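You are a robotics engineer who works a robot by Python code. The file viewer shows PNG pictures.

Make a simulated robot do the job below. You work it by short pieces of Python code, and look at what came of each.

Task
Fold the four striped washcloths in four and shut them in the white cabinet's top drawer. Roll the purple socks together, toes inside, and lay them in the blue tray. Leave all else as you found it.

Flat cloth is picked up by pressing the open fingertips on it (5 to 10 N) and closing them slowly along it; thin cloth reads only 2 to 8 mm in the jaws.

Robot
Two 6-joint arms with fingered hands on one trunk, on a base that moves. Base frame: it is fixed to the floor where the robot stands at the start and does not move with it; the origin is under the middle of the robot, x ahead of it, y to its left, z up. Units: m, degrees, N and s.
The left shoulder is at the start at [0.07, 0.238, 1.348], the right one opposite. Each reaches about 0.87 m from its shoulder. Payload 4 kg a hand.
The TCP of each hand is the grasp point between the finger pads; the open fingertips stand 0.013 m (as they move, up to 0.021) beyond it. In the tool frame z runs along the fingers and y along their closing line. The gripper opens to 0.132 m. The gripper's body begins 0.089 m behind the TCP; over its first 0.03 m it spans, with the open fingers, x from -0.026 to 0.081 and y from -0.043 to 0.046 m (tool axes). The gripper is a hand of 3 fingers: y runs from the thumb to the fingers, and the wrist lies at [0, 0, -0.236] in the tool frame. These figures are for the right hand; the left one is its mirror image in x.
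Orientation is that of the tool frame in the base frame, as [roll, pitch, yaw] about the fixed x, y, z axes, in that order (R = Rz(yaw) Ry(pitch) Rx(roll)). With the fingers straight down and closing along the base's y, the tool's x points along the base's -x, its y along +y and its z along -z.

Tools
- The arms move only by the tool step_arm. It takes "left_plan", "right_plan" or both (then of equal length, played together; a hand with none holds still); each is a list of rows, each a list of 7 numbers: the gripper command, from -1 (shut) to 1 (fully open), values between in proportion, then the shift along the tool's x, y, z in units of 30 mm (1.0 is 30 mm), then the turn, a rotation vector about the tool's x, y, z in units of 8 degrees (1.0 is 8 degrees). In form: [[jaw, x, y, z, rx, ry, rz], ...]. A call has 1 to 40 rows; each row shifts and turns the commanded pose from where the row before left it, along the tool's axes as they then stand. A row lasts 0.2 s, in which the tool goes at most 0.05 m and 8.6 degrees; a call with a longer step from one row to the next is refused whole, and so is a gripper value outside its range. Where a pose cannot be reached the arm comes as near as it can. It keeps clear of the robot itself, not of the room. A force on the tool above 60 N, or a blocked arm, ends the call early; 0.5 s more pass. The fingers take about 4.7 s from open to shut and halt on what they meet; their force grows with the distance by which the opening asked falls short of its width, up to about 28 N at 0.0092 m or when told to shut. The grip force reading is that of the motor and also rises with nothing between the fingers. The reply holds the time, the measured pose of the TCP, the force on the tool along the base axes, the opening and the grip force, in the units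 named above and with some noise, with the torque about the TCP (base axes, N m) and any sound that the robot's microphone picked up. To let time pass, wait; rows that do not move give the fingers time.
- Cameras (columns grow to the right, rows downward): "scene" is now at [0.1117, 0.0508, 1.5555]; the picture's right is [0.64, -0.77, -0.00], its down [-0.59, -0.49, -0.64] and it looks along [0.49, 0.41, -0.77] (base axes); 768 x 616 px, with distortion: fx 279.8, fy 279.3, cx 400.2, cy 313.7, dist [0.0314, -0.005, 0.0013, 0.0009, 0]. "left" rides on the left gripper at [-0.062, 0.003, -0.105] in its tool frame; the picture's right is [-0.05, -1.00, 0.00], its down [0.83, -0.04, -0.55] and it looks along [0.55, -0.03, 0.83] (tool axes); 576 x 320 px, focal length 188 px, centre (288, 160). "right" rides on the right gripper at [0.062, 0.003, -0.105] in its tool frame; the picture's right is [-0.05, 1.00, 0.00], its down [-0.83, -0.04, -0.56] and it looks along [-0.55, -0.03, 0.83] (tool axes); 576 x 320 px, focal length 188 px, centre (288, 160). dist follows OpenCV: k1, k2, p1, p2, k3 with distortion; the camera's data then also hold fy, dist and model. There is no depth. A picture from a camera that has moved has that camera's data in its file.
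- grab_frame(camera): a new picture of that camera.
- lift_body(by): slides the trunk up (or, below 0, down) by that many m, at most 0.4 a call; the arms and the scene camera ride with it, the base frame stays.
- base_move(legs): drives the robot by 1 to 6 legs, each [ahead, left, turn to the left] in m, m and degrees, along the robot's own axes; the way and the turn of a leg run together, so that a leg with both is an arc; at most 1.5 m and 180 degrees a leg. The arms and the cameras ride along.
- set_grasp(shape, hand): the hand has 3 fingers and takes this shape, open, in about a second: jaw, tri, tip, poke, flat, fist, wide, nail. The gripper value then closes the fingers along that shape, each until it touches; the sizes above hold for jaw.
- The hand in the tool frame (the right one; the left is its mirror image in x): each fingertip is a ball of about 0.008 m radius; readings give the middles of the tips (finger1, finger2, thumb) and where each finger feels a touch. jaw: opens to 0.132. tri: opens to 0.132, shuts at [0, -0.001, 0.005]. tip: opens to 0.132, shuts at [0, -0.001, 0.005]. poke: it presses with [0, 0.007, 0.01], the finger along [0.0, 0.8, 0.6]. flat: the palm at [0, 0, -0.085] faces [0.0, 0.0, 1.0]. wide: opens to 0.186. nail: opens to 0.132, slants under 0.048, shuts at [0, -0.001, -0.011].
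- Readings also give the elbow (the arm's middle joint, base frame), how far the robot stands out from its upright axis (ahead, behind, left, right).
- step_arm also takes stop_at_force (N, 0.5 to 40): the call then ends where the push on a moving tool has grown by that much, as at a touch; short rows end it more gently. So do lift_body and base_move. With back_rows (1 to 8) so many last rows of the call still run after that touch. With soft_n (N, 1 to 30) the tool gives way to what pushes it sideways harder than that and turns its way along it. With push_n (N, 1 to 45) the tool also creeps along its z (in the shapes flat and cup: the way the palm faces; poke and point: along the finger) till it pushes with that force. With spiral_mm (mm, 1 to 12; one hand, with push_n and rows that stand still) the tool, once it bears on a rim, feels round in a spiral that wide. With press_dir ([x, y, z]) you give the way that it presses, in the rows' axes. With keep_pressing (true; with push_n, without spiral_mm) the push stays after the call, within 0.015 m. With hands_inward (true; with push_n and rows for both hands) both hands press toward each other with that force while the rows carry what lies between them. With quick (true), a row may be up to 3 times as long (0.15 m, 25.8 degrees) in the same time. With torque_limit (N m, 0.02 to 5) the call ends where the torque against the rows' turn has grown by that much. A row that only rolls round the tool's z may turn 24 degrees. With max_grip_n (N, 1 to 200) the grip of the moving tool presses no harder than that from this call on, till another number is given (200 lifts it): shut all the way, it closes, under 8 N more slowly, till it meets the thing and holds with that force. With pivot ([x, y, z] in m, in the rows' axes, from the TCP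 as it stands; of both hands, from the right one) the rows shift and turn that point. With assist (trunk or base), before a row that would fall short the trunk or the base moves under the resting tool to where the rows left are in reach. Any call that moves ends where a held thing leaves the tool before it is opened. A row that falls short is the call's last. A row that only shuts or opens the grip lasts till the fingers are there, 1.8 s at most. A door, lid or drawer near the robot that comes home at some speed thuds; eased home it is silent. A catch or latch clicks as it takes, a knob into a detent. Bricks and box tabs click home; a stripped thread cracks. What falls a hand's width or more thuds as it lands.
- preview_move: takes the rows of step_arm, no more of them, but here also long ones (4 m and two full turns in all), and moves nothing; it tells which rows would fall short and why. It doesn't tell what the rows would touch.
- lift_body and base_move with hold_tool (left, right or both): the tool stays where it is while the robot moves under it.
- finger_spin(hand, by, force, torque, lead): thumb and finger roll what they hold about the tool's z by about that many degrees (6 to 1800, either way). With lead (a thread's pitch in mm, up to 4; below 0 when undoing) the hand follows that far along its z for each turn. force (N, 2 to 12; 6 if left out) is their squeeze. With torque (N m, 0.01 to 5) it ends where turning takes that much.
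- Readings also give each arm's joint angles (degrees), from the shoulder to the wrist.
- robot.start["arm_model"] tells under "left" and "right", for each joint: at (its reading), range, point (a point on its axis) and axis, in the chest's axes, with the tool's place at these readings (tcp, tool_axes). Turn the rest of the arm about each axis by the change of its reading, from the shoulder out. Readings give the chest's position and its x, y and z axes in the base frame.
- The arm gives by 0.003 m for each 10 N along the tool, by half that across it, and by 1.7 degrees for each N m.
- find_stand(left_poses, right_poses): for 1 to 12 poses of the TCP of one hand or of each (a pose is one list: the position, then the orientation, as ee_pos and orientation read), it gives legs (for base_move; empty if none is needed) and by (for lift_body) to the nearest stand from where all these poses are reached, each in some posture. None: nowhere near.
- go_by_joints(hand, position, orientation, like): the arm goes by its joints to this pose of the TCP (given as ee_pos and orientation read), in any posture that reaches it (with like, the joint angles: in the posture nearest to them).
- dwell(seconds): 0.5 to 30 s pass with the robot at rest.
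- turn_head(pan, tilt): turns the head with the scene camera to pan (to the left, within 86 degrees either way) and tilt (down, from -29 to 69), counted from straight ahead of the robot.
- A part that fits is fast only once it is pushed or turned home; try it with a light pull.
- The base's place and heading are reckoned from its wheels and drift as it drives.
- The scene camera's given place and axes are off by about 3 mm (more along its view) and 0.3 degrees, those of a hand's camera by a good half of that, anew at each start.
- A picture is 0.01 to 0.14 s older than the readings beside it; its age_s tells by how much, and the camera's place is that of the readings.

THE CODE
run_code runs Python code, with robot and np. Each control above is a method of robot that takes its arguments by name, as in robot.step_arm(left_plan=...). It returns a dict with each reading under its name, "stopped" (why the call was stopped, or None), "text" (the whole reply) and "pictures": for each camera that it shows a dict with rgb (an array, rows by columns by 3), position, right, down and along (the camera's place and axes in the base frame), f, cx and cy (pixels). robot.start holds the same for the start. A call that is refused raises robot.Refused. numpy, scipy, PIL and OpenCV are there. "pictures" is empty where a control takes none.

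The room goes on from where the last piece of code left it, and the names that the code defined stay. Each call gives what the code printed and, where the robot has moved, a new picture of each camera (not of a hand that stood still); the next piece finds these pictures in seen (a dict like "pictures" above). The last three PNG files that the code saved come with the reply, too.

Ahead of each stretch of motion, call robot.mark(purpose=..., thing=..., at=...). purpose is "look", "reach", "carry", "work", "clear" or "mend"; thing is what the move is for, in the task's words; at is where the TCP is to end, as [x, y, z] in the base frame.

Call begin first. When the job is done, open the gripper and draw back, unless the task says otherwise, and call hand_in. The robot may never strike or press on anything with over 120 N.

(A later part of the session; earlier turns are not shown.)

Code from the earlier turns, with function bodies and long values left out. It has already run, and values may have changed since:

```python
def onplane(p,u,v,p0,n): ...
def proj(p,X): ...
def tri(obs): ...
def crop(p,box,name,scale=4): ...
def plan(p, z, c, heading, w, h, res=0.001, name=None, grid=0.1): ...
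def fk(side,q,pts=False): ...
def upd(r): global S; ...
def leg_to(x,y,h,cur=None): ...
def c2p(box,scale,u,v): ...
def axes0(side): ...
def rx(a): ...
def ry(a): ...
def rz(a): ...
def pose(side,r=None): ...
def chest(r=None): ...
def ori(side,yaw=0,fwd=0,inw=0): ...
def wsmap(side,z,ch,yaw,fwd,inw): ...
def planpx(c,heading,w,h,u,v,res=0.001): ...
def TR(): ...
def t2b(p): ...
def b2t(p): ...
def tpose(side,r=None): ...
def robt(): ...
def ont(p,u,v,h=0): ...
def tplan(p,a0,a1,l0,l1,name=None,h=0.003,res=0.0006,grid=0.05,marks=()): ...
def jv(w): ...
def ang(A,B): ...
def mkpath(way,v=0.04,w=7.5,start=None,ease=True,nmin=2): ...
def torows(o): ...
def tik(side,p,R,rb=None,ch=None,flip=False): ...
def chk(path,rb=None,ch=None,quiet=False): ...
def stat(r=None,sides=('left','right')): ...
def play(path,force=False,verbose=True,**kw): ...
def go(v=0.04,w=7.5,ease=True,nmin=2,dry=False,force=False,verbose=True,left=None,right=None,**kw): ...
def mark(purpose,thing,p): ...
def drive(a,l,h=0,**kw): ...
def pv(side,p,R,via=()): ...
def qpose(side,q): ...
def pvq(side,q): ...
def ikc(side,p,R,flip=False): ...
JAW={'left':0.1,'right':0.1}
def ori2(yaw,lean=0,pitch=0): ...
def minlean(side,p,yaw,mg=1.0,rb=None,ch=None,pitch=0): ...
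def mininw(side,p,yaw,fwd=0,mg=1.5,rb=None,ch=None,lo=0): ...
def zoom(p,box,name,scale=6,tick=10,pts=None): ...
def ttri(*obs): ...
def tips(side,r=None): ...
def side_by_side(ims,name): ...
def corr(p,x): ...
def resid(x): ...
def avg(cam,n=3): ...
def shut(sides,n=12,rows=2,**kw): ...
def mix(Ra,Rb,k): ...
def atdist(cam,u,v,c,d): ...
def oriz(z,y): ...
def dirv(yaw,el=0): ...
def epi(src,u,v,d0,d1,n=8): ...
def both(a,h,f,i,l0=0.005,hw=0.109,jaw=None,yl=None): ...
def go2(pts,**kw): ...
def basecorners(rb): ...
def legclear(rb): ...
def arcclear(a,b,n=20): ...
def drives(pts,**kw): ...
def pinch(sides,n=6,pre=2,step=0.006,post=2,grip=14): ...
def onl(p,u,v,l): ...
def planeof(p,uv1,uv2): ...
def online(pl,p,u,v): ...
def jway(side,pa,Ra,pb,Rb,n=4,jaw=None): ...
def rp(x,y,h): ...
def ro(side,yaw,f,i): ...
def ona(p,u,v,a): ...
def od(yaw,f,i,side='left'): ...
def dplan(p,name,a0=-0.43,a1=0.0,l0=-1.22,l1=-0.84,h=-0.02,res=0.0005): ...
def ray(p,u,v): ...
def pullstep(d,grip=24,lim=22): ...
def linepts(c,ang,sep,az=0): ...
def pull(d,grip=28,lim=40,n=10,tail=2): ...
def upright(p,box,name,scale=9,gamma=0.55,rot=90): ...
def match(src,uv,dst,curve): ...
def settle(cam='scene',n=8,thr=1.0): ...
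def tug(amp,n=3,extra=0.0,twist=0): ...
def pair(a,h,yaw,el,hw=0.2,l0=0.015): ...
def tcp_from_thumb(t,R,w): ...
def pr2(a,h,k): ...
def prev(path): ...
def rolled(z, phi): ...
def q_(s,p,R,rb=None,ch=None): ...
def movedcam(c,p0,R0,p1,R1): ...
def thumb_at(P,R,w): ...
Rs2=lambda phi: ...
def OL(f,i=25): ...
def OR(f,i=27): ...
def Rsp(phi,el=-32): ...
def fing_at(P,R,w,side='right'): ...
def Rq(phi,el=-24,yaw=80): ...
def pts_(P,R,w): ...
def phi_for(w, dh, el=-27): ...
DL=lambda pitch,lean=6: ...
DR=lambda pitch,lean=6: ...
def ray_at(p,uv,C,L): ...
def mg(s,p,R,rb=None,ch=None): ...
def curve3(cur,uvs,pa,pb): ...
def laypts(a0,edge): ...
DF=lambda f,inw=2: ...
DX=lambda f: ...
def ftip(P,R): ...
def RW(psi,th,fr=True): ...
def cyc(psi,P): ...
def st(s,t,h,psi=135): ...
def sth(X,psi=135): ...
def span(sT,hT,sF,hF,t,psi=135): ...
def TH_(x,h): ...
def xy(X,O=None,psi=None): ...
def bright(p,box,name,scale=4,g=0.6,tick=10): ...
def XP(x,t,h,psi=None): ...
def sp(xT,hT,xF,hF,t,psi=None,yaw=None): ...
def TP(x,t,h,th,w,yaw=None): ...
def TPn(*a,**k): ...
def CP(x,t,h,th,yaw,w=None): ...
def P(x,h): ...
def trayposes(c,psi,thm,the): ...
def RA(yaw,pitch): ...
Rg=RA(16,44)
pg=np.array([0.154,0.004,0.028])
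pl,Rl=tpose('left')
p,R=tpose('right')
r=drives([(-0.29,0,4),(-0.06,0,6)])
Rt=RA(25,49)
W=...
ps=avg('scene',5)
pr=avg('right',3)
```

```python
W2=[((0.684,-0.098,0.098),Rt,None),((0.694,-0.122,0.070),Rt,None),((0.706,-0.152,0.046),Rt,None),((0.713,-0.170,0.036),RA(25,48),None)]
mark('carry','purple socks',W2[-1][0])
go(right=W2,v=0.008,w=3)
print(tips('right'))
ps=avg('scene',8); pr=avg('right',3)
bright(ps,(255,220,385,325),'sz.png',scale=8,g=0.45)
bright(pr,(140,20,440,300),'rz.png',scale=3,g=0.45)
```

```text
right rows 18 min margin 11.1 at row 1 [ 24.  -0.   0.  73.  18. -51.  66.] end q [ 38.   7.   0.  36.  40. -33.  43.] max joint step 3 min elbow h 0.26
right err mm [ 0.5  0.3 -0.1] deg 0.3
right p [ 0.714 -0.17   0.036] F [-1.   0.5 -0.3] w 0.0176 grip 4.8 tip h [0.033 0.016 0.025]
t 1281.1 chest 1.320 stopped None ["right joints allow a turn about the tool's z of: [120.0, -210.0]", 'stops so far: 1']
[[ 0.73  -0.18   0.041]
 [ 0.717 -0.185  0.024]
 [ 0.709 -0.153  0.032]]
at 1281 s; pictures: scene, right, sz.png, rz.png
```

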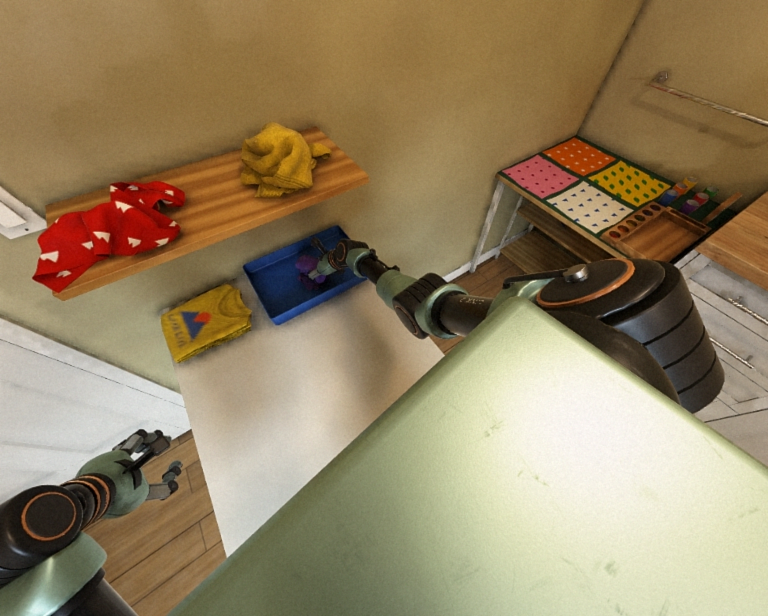

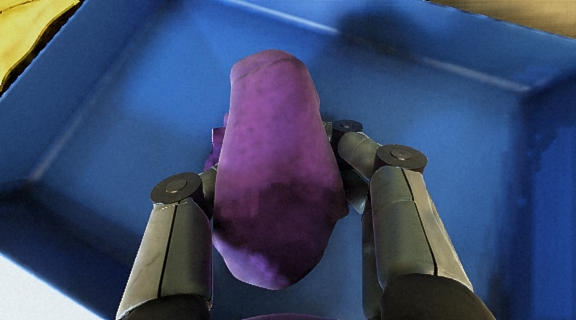

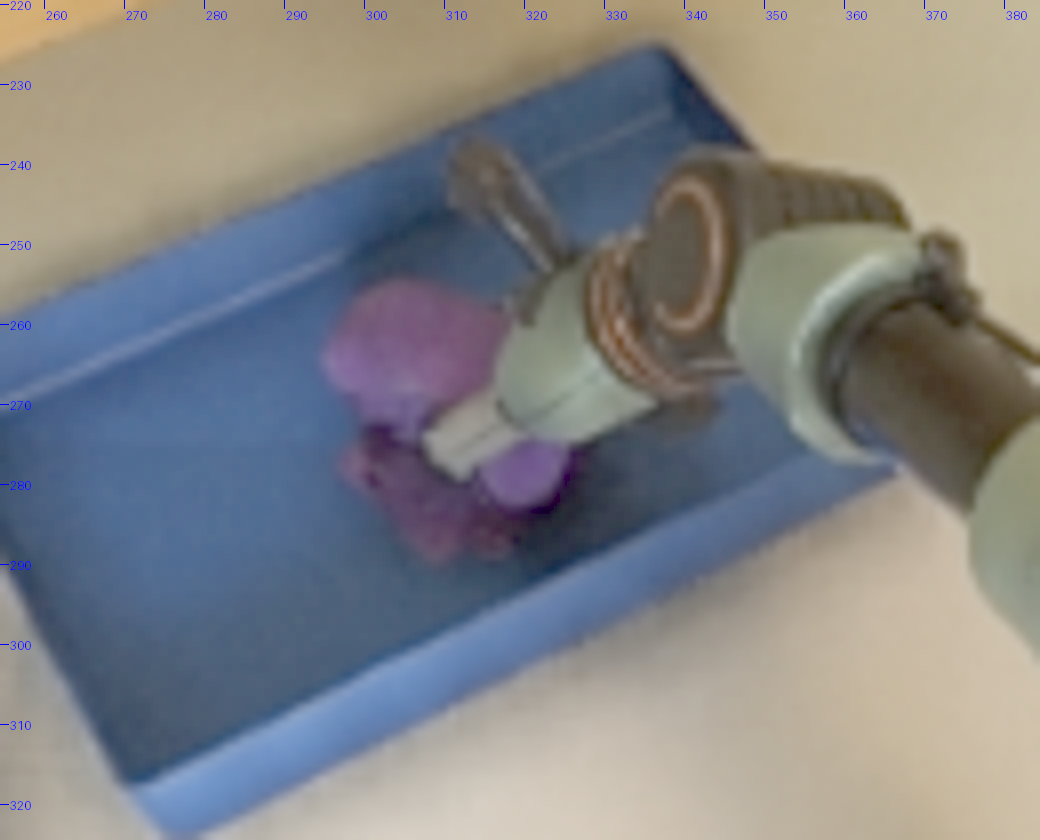

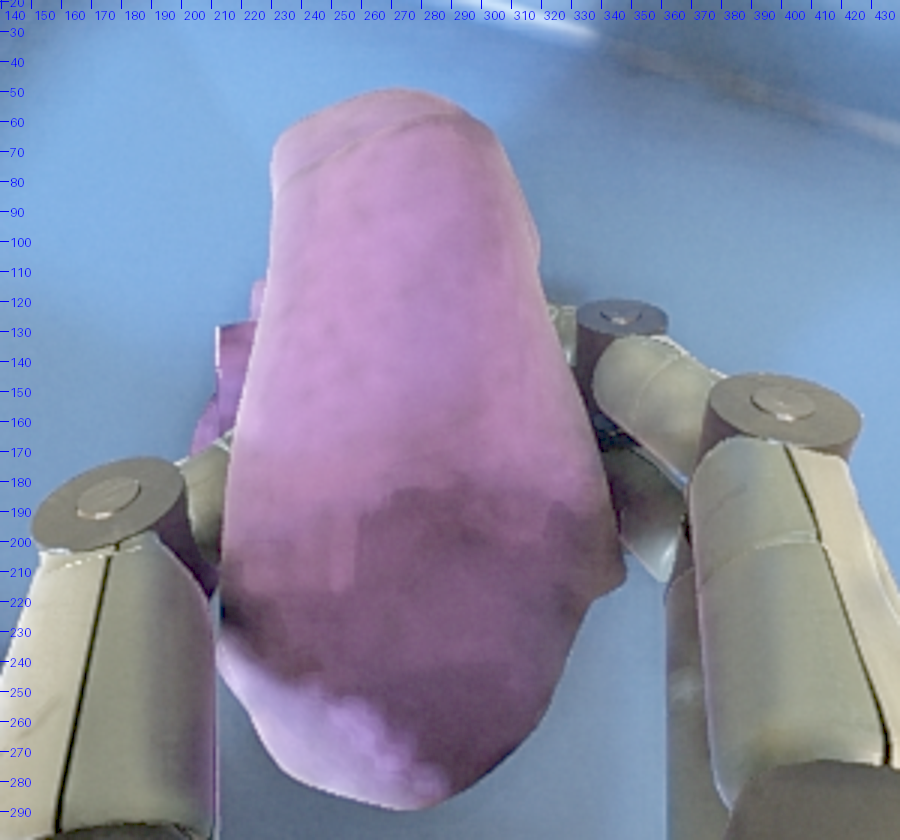

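```python
p,R=tpose('right'); f=dirv(115,0); Rr=RA(25,48)
JAW['right']=0.017
def Q(x,h): 
    q=p+x*f; q[2]=h; return q
mark('clear','purple socks',Q(0.028,0.034))
go(right=[(Q(0.006,0.034),Rr,0.03),(Q(0.018,0.034),Rr,0.058),(Q(0.028,0.034),Rr,0.088),(Q(0.030,0.036),Rr,0.118)],v=0.004,w=3)
print(tips('right'))
ps=avg('scene',8); pr=avg('right',3)
bright(ps,(255,220,385,325),'sz.png',scale=8,g=0.45)
bright(pr,(140,20,440,300),'rz.png',scale=3,g=0.55)
```

```text
right rows 18 min margin 15.7 at row 1 [ 38.   7.   0.  36.  40. -33.  43.] end q [ 34.   5.   0.  43.  33. -35.  50.] max joint step 1 min elbow h 0.29
right err mm [-0.1 -0.1 -0. ] deg 0.3
right p [ 0.701 -0.143  0.036] F [-0.6 -0.  -0.5] w 0.1173 grip 0.0 tip h [0.034 0.015 0.026]
t 1286.3 chest 1.320 stopped None ["right joints allow a turn about the tool's z of: [120.0, -220.0]", 'stops so far: 1']
[[ 0.74  -0.198  0.042]
 [ 0.726 -0.205  0.023]
 [ 0.675 -0.079  0.034]]
at 1286 s; pictures: scene, right, sz.png, rz.png
```

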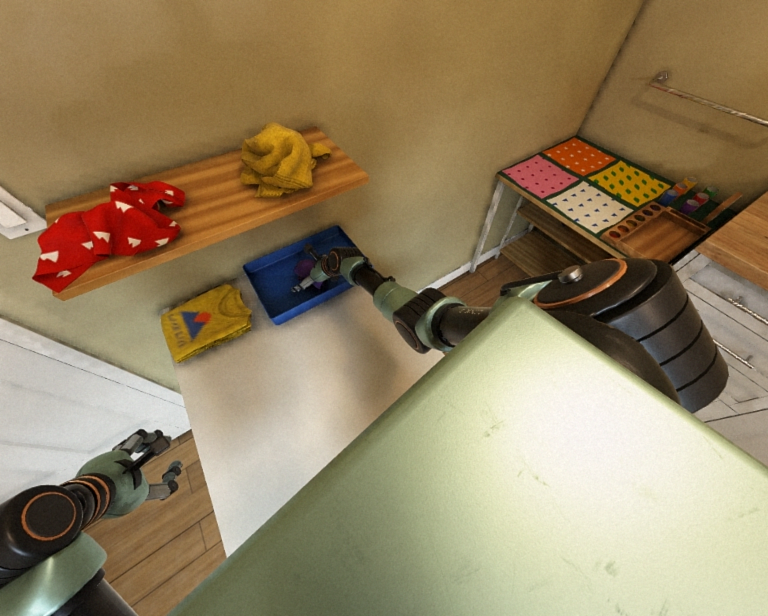

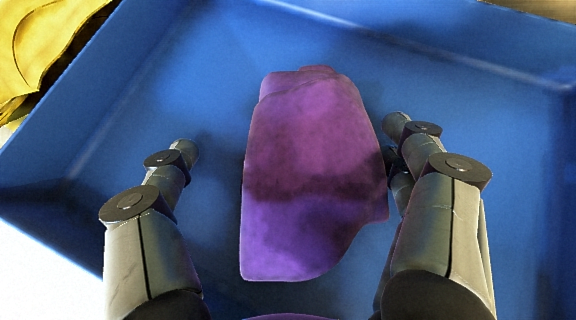

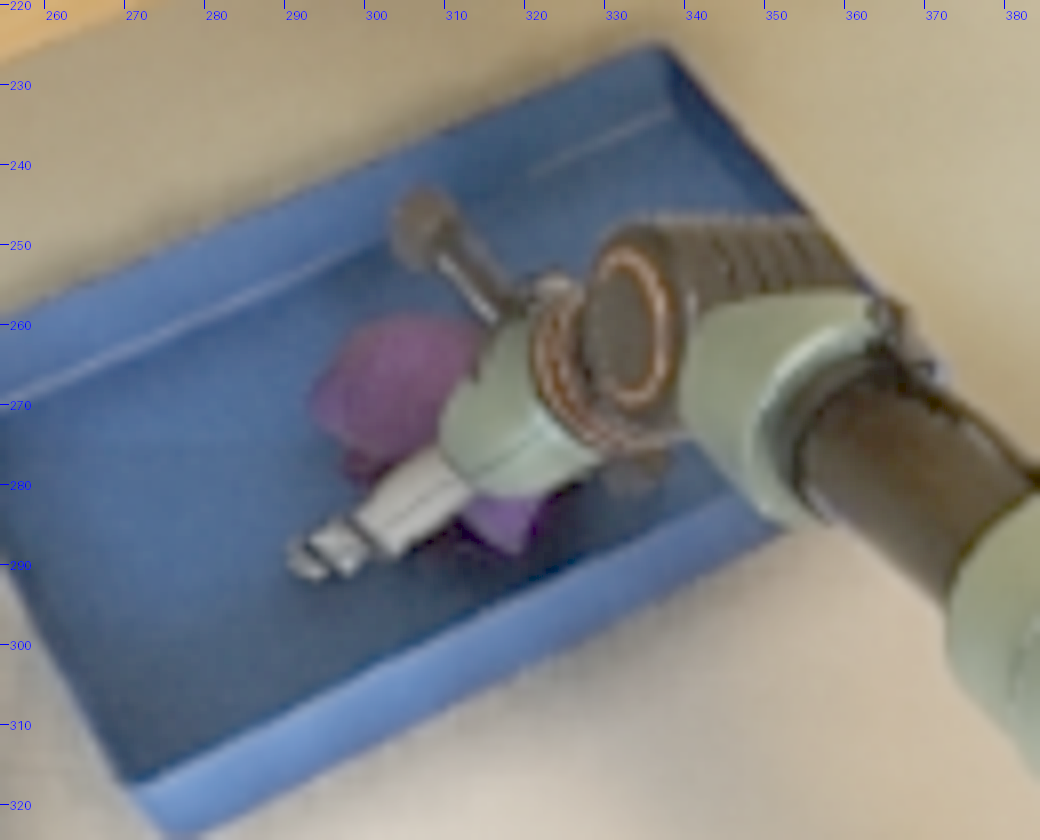

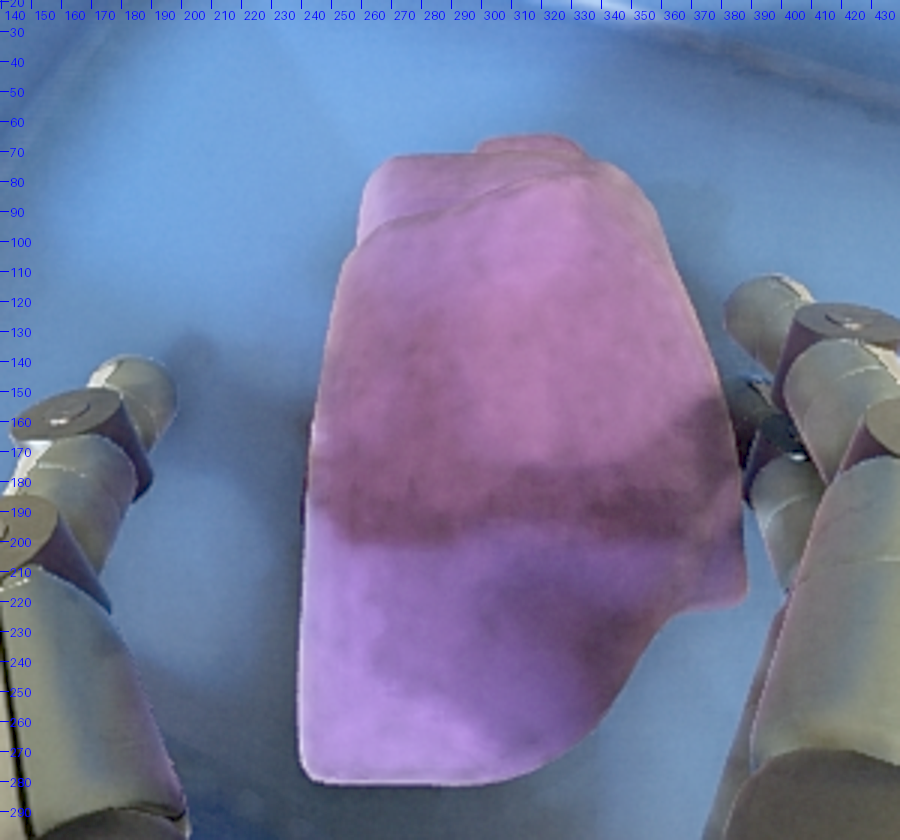

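```python
back=-dirv(25,0)
mark('clear','purple socks',(0.43,-0.19,0.17))
go(right=[(Q(0.021,0.040),Rr,0.128),(Q(0.018,0.065)+0.01*back,Rr,0.128),(Q(0.018,0.10)+0.045*back,Rr,0.128)],v=[0.004,0.008,0.012],w=3)
ps=avg('scene',8); pr=avg('right',4); pr1=pr
bright(ps,(255,220,385,325),'sz.png',scale=8,g=0.45)
bright(pr,(200,20,400,200),'rz.png',scale=5,g=0.55)
tplan(pr,0.58,0.86,-0.3,0.02,'plan2.png',0.03,0.00035,grid=0.02)
```

```text
right rows 12 min margin 18.8 at row 1 [ 34.   5.   0.  43.  34. -35.  50.] end q [ 22.   9.   0.  72.  29. -51.  62.] max joint step 4 min elbow h 0.26
right err mm [-0.4  0.5  0.6] deg 0.3
right p [ 0.665 -0.172  0.101] F [-0.7  0.1 -0.7] w 0.128 grip 0.1 tip h [0.098 0.081 0.09 ]
t 1288.9 chest 1.320 stopped None ["right joints allow a turn about the tool's z of: [110.0, -230.0]", 'stops so far: 1']
at 1289 s; pictures: scene, right, sz.png, rz.png, plan2.png
```

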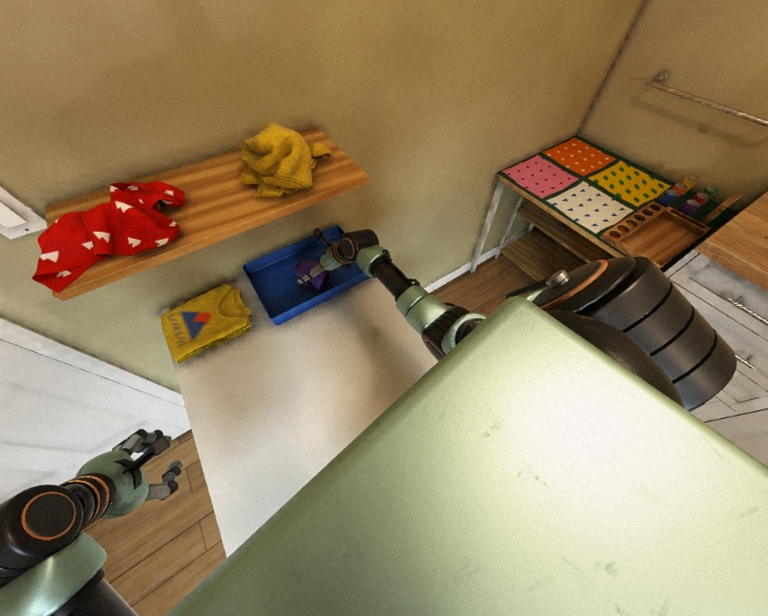

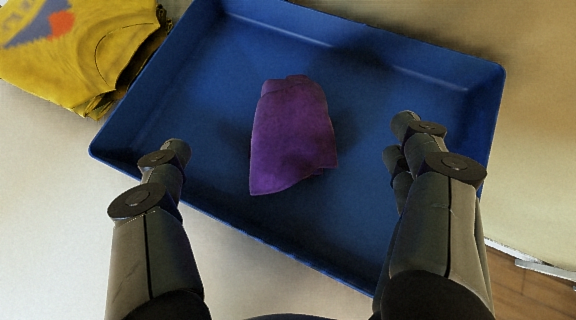

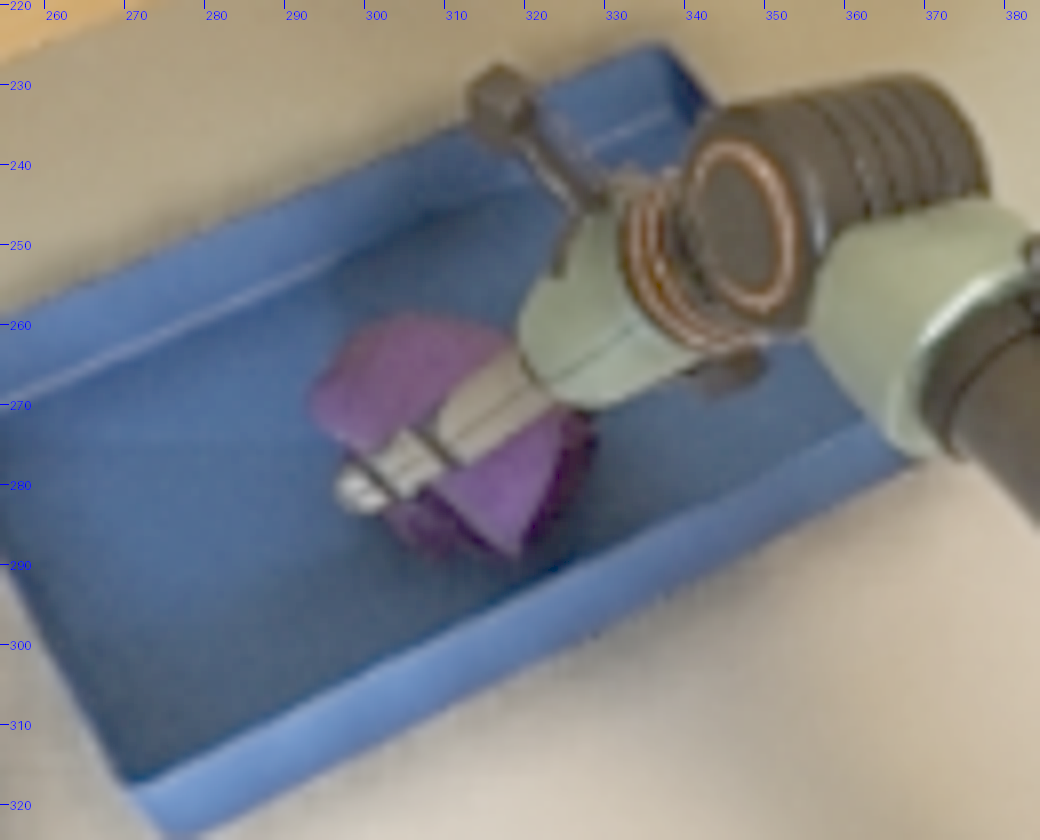

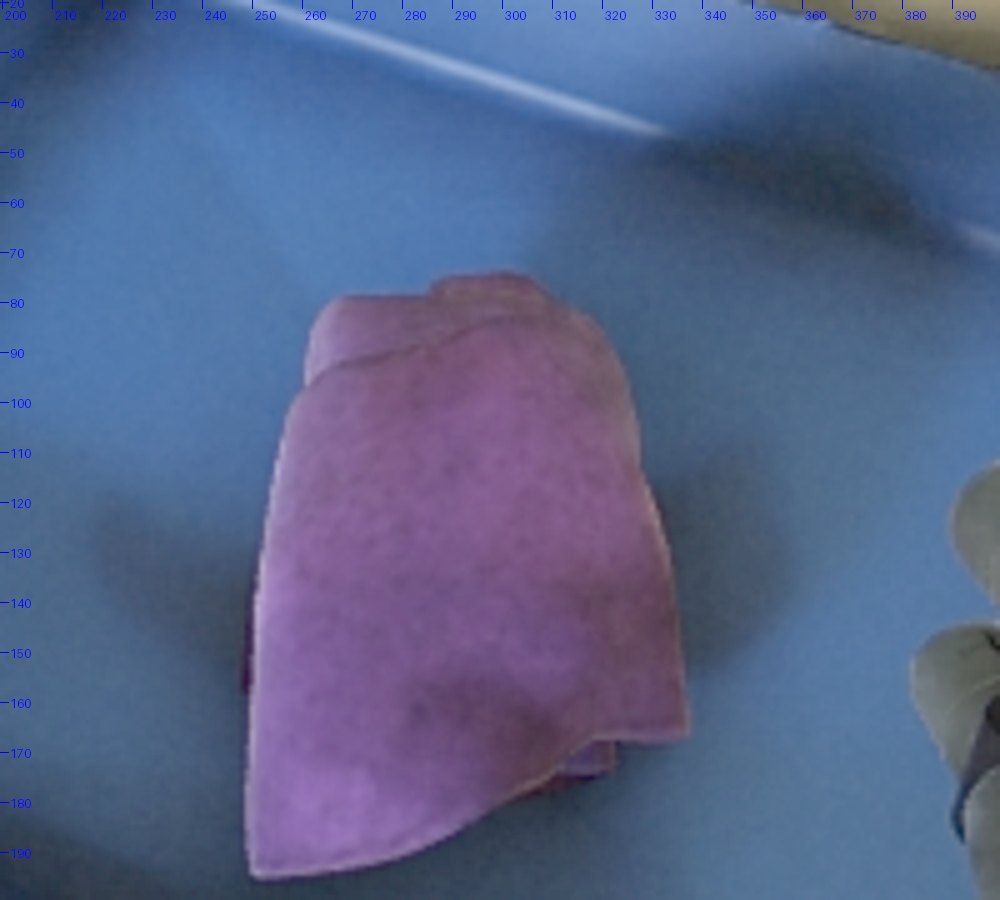

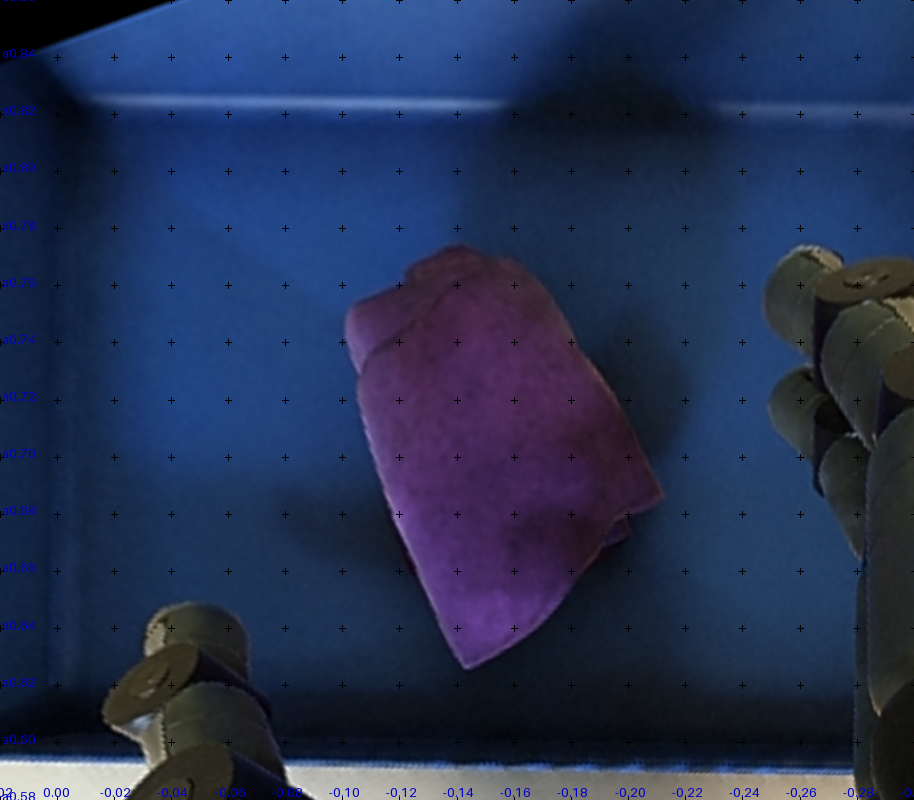

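```python
mark('clear','purple socks',(0.40,-0.23,0.16))
go(right=[((0.59,-0.20,0.108),RA(23,56),0.128),((0.53,-0.215,0.115),RA(20,62),0.128)],v=0.02,w=4)
pr=avg('right',8); ps=avg('scene',10)
import numpy as np
a=pr['rgb'].astype(float); m=(a[...,0]>a[...,1]*1.4)&(a[...,2]>a[...,1]*1.3)&(a[...,0]>35)
ys,xs=np.nonzero(m); cx,cy=int(np.median(xs)),int(np.median(ys)); print(cx,cy)
bright(pr,(cx-55,max(0,cy-50),cx+55,cy+50),'rz.png',scale=9,g=0.45)
bright(ps,(275,240,345,305),'sz.png',scale=14,g=0.4,tick=5)
```

```text
right rows 10 min margin 20.5 at row 1 [ 20.  10.   0.  75.  30. -50.  62.] end q [-11.  20.   0. 104.  34. -31.  73.] max joint step 4 min elbow h 0.24
right err mm [ 0.2 -0.6  0.1] deg 0.3
right p [ 0.53  -0.216  0.115] F [-0.5 -0.1 -0.7] w 0.128 grip 0.1 tip h [0.116 0.095 0.105]
t 1291.4 chest 1.320 stopped None ["right joints allow a turn about the tool's z of: [100.0, -240.0]", 'stops so far: 1']
290 75
at 1291 s; pictures: scene, right, rz.png, sz.png
```

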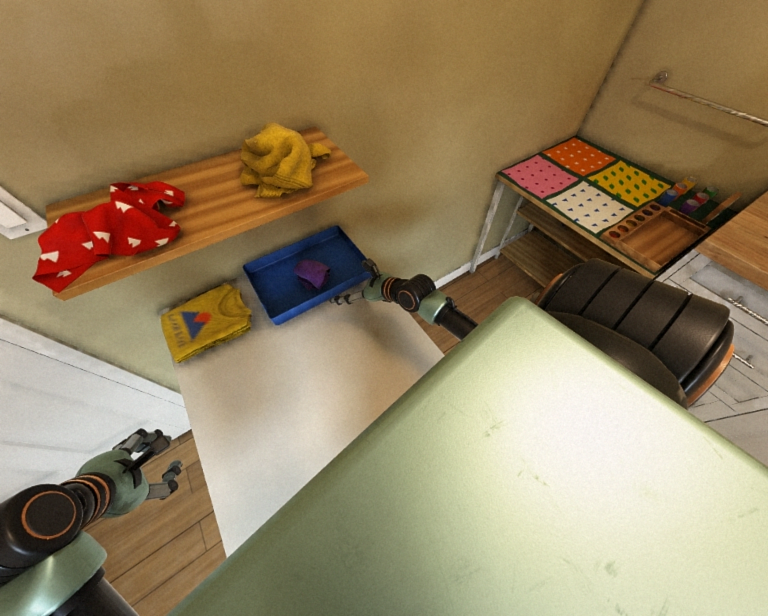

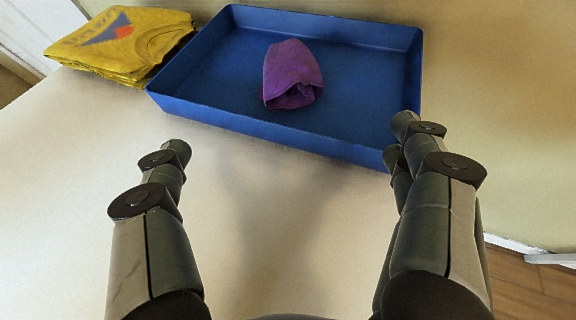

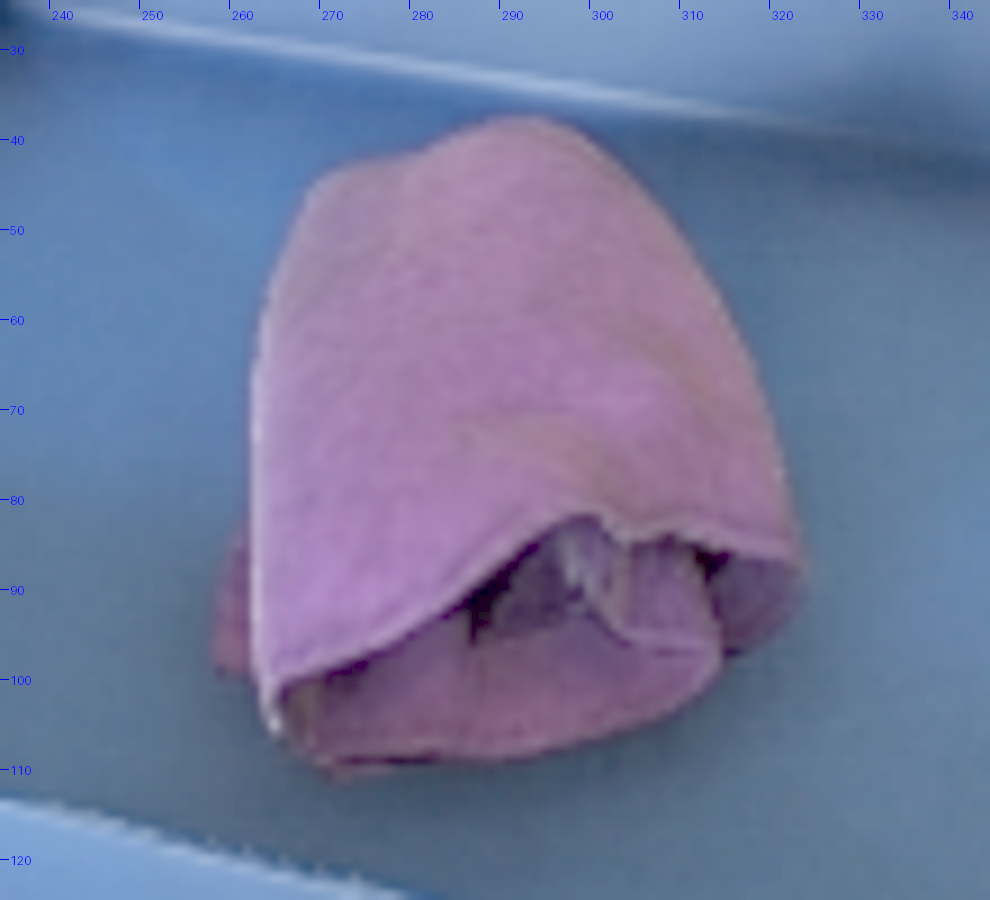

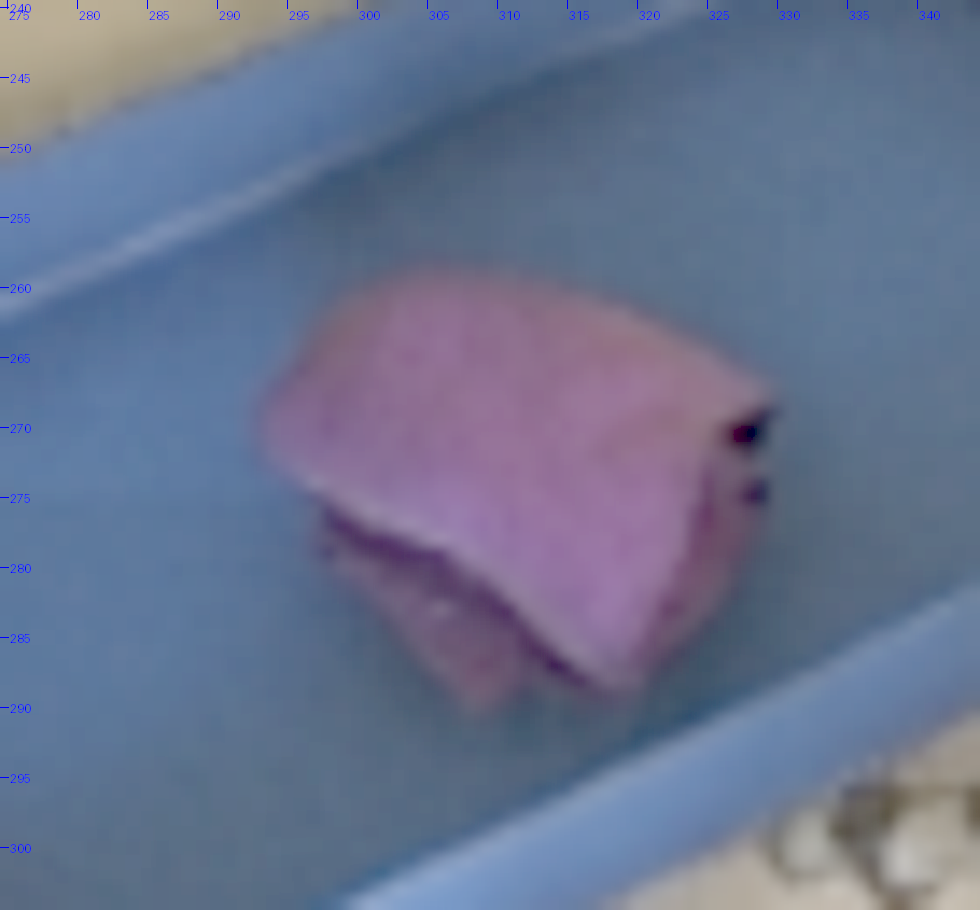

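```python
pl,Rl=tpose('left')
mark('clear','purple socks',(0.38,-0.25,0.18))
go(right=[((0.38,-0.25,0.18),RA(15,55),0.128)],left=[(pl+[-0.03,0.0,0.01],Rl,0.10)],v=0.02,w=4)
p1=avg('scene',8)
r=upd(robot.dwell(seconds=4))
p2=avg('scene',8)
bright(p2,(230,210,390,335),'sz.png',scale=6,g=0.5)
dlt=np.abs(p1['rgb'].astype(float)-p2['rgb'].astype(float))[250:300,285:340].mean(); print('change',dlt)
bright(p2,(600,180,768,480),'cab.png',scale=3,g=0.9)
print(r['stopped'], r.get('sound'))
```

```text
left rows 13 min margin 4.5 at row 13 [ -12.   10.    0.  140.   15. -102.   10.] end q [ -12.   10.    0.  140.   15. -102.   10.] max joint step 1 min elbow h 0.22
right rows 13 min margin 6.2 at row 13 [-45.  57.   0. 138.  -7. -37. 147.] end q [-45.  57.   0. 138.  -7. -37. 147.] max joint step 10 min elbow h 0.24
left err mm [ 0.2 -0.4  0.2] deg 0.0
right err mm [ 0.3 -0.6  0.3] deg 0.2
left p [0.311 0.268 0.18 ] F [0.  0.4 0.7] w 0.0972 grip 0.1 tip h [0.193 0.19  0.146]
right p [ 0.38  -0.251  0.18 ] F [-0.6  0.1 -0.7] w 0.128 grip 0.0 tip h [0.179 0.16  0.17 ]
t 1294.4 chest 1.320 stopped None ["left joints allow a turn about the tool's z of: [180.0, -160.0]", "right joints allow a turn about the tool's z of: [20.0, -320.0]", 'stops so far: 1']
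change 0.8707878787878788
None None
at 1298 s; pictures: scene, right, left, sz.png, cab.png
```

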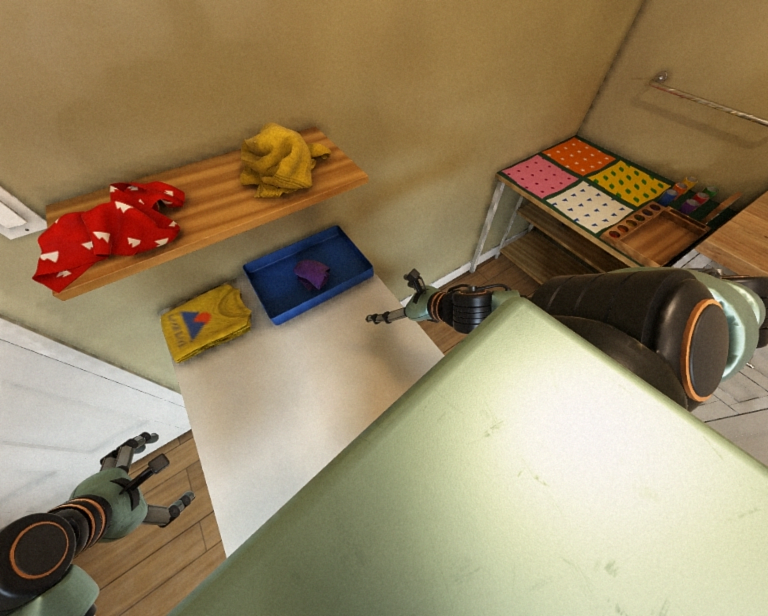

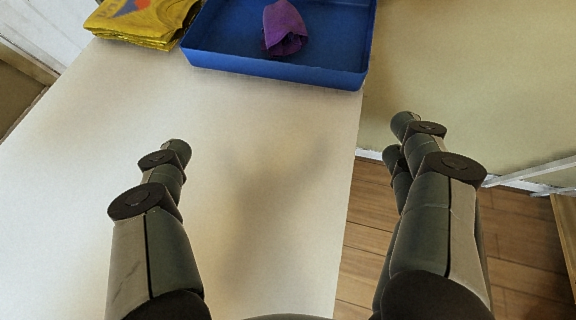

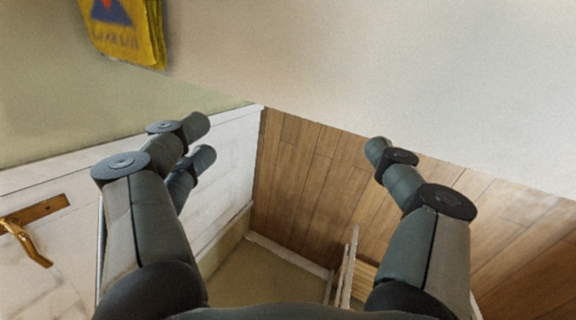

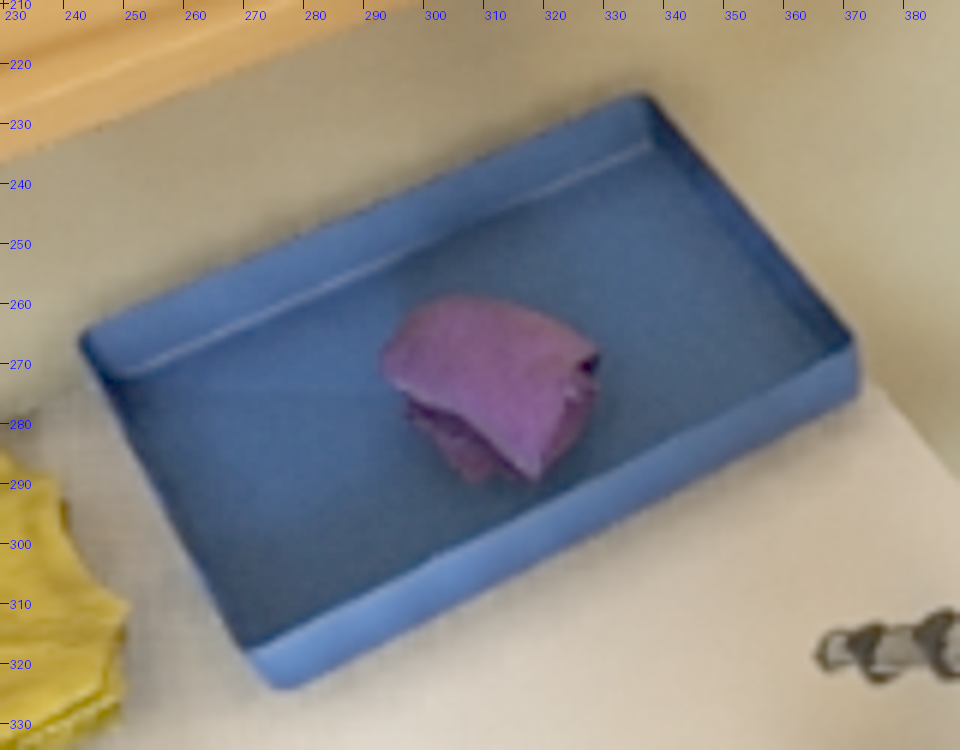

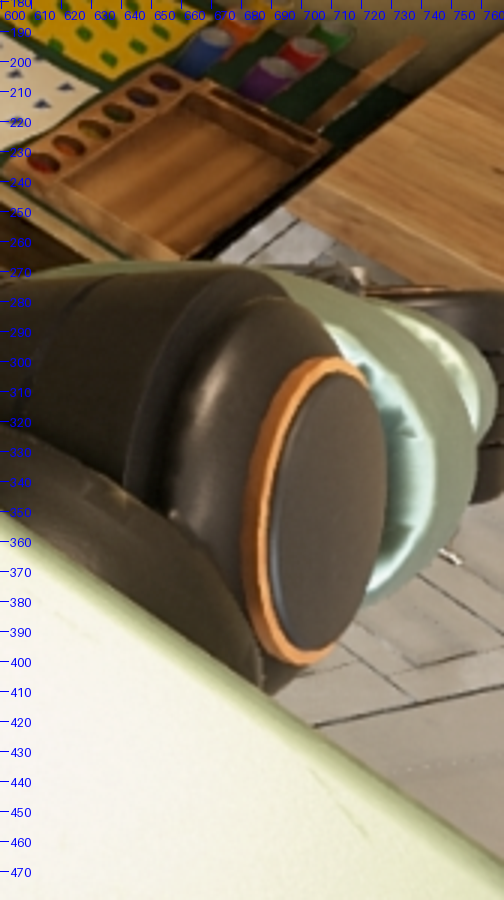

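Request:
hand_in()

```text
Handed in.
```

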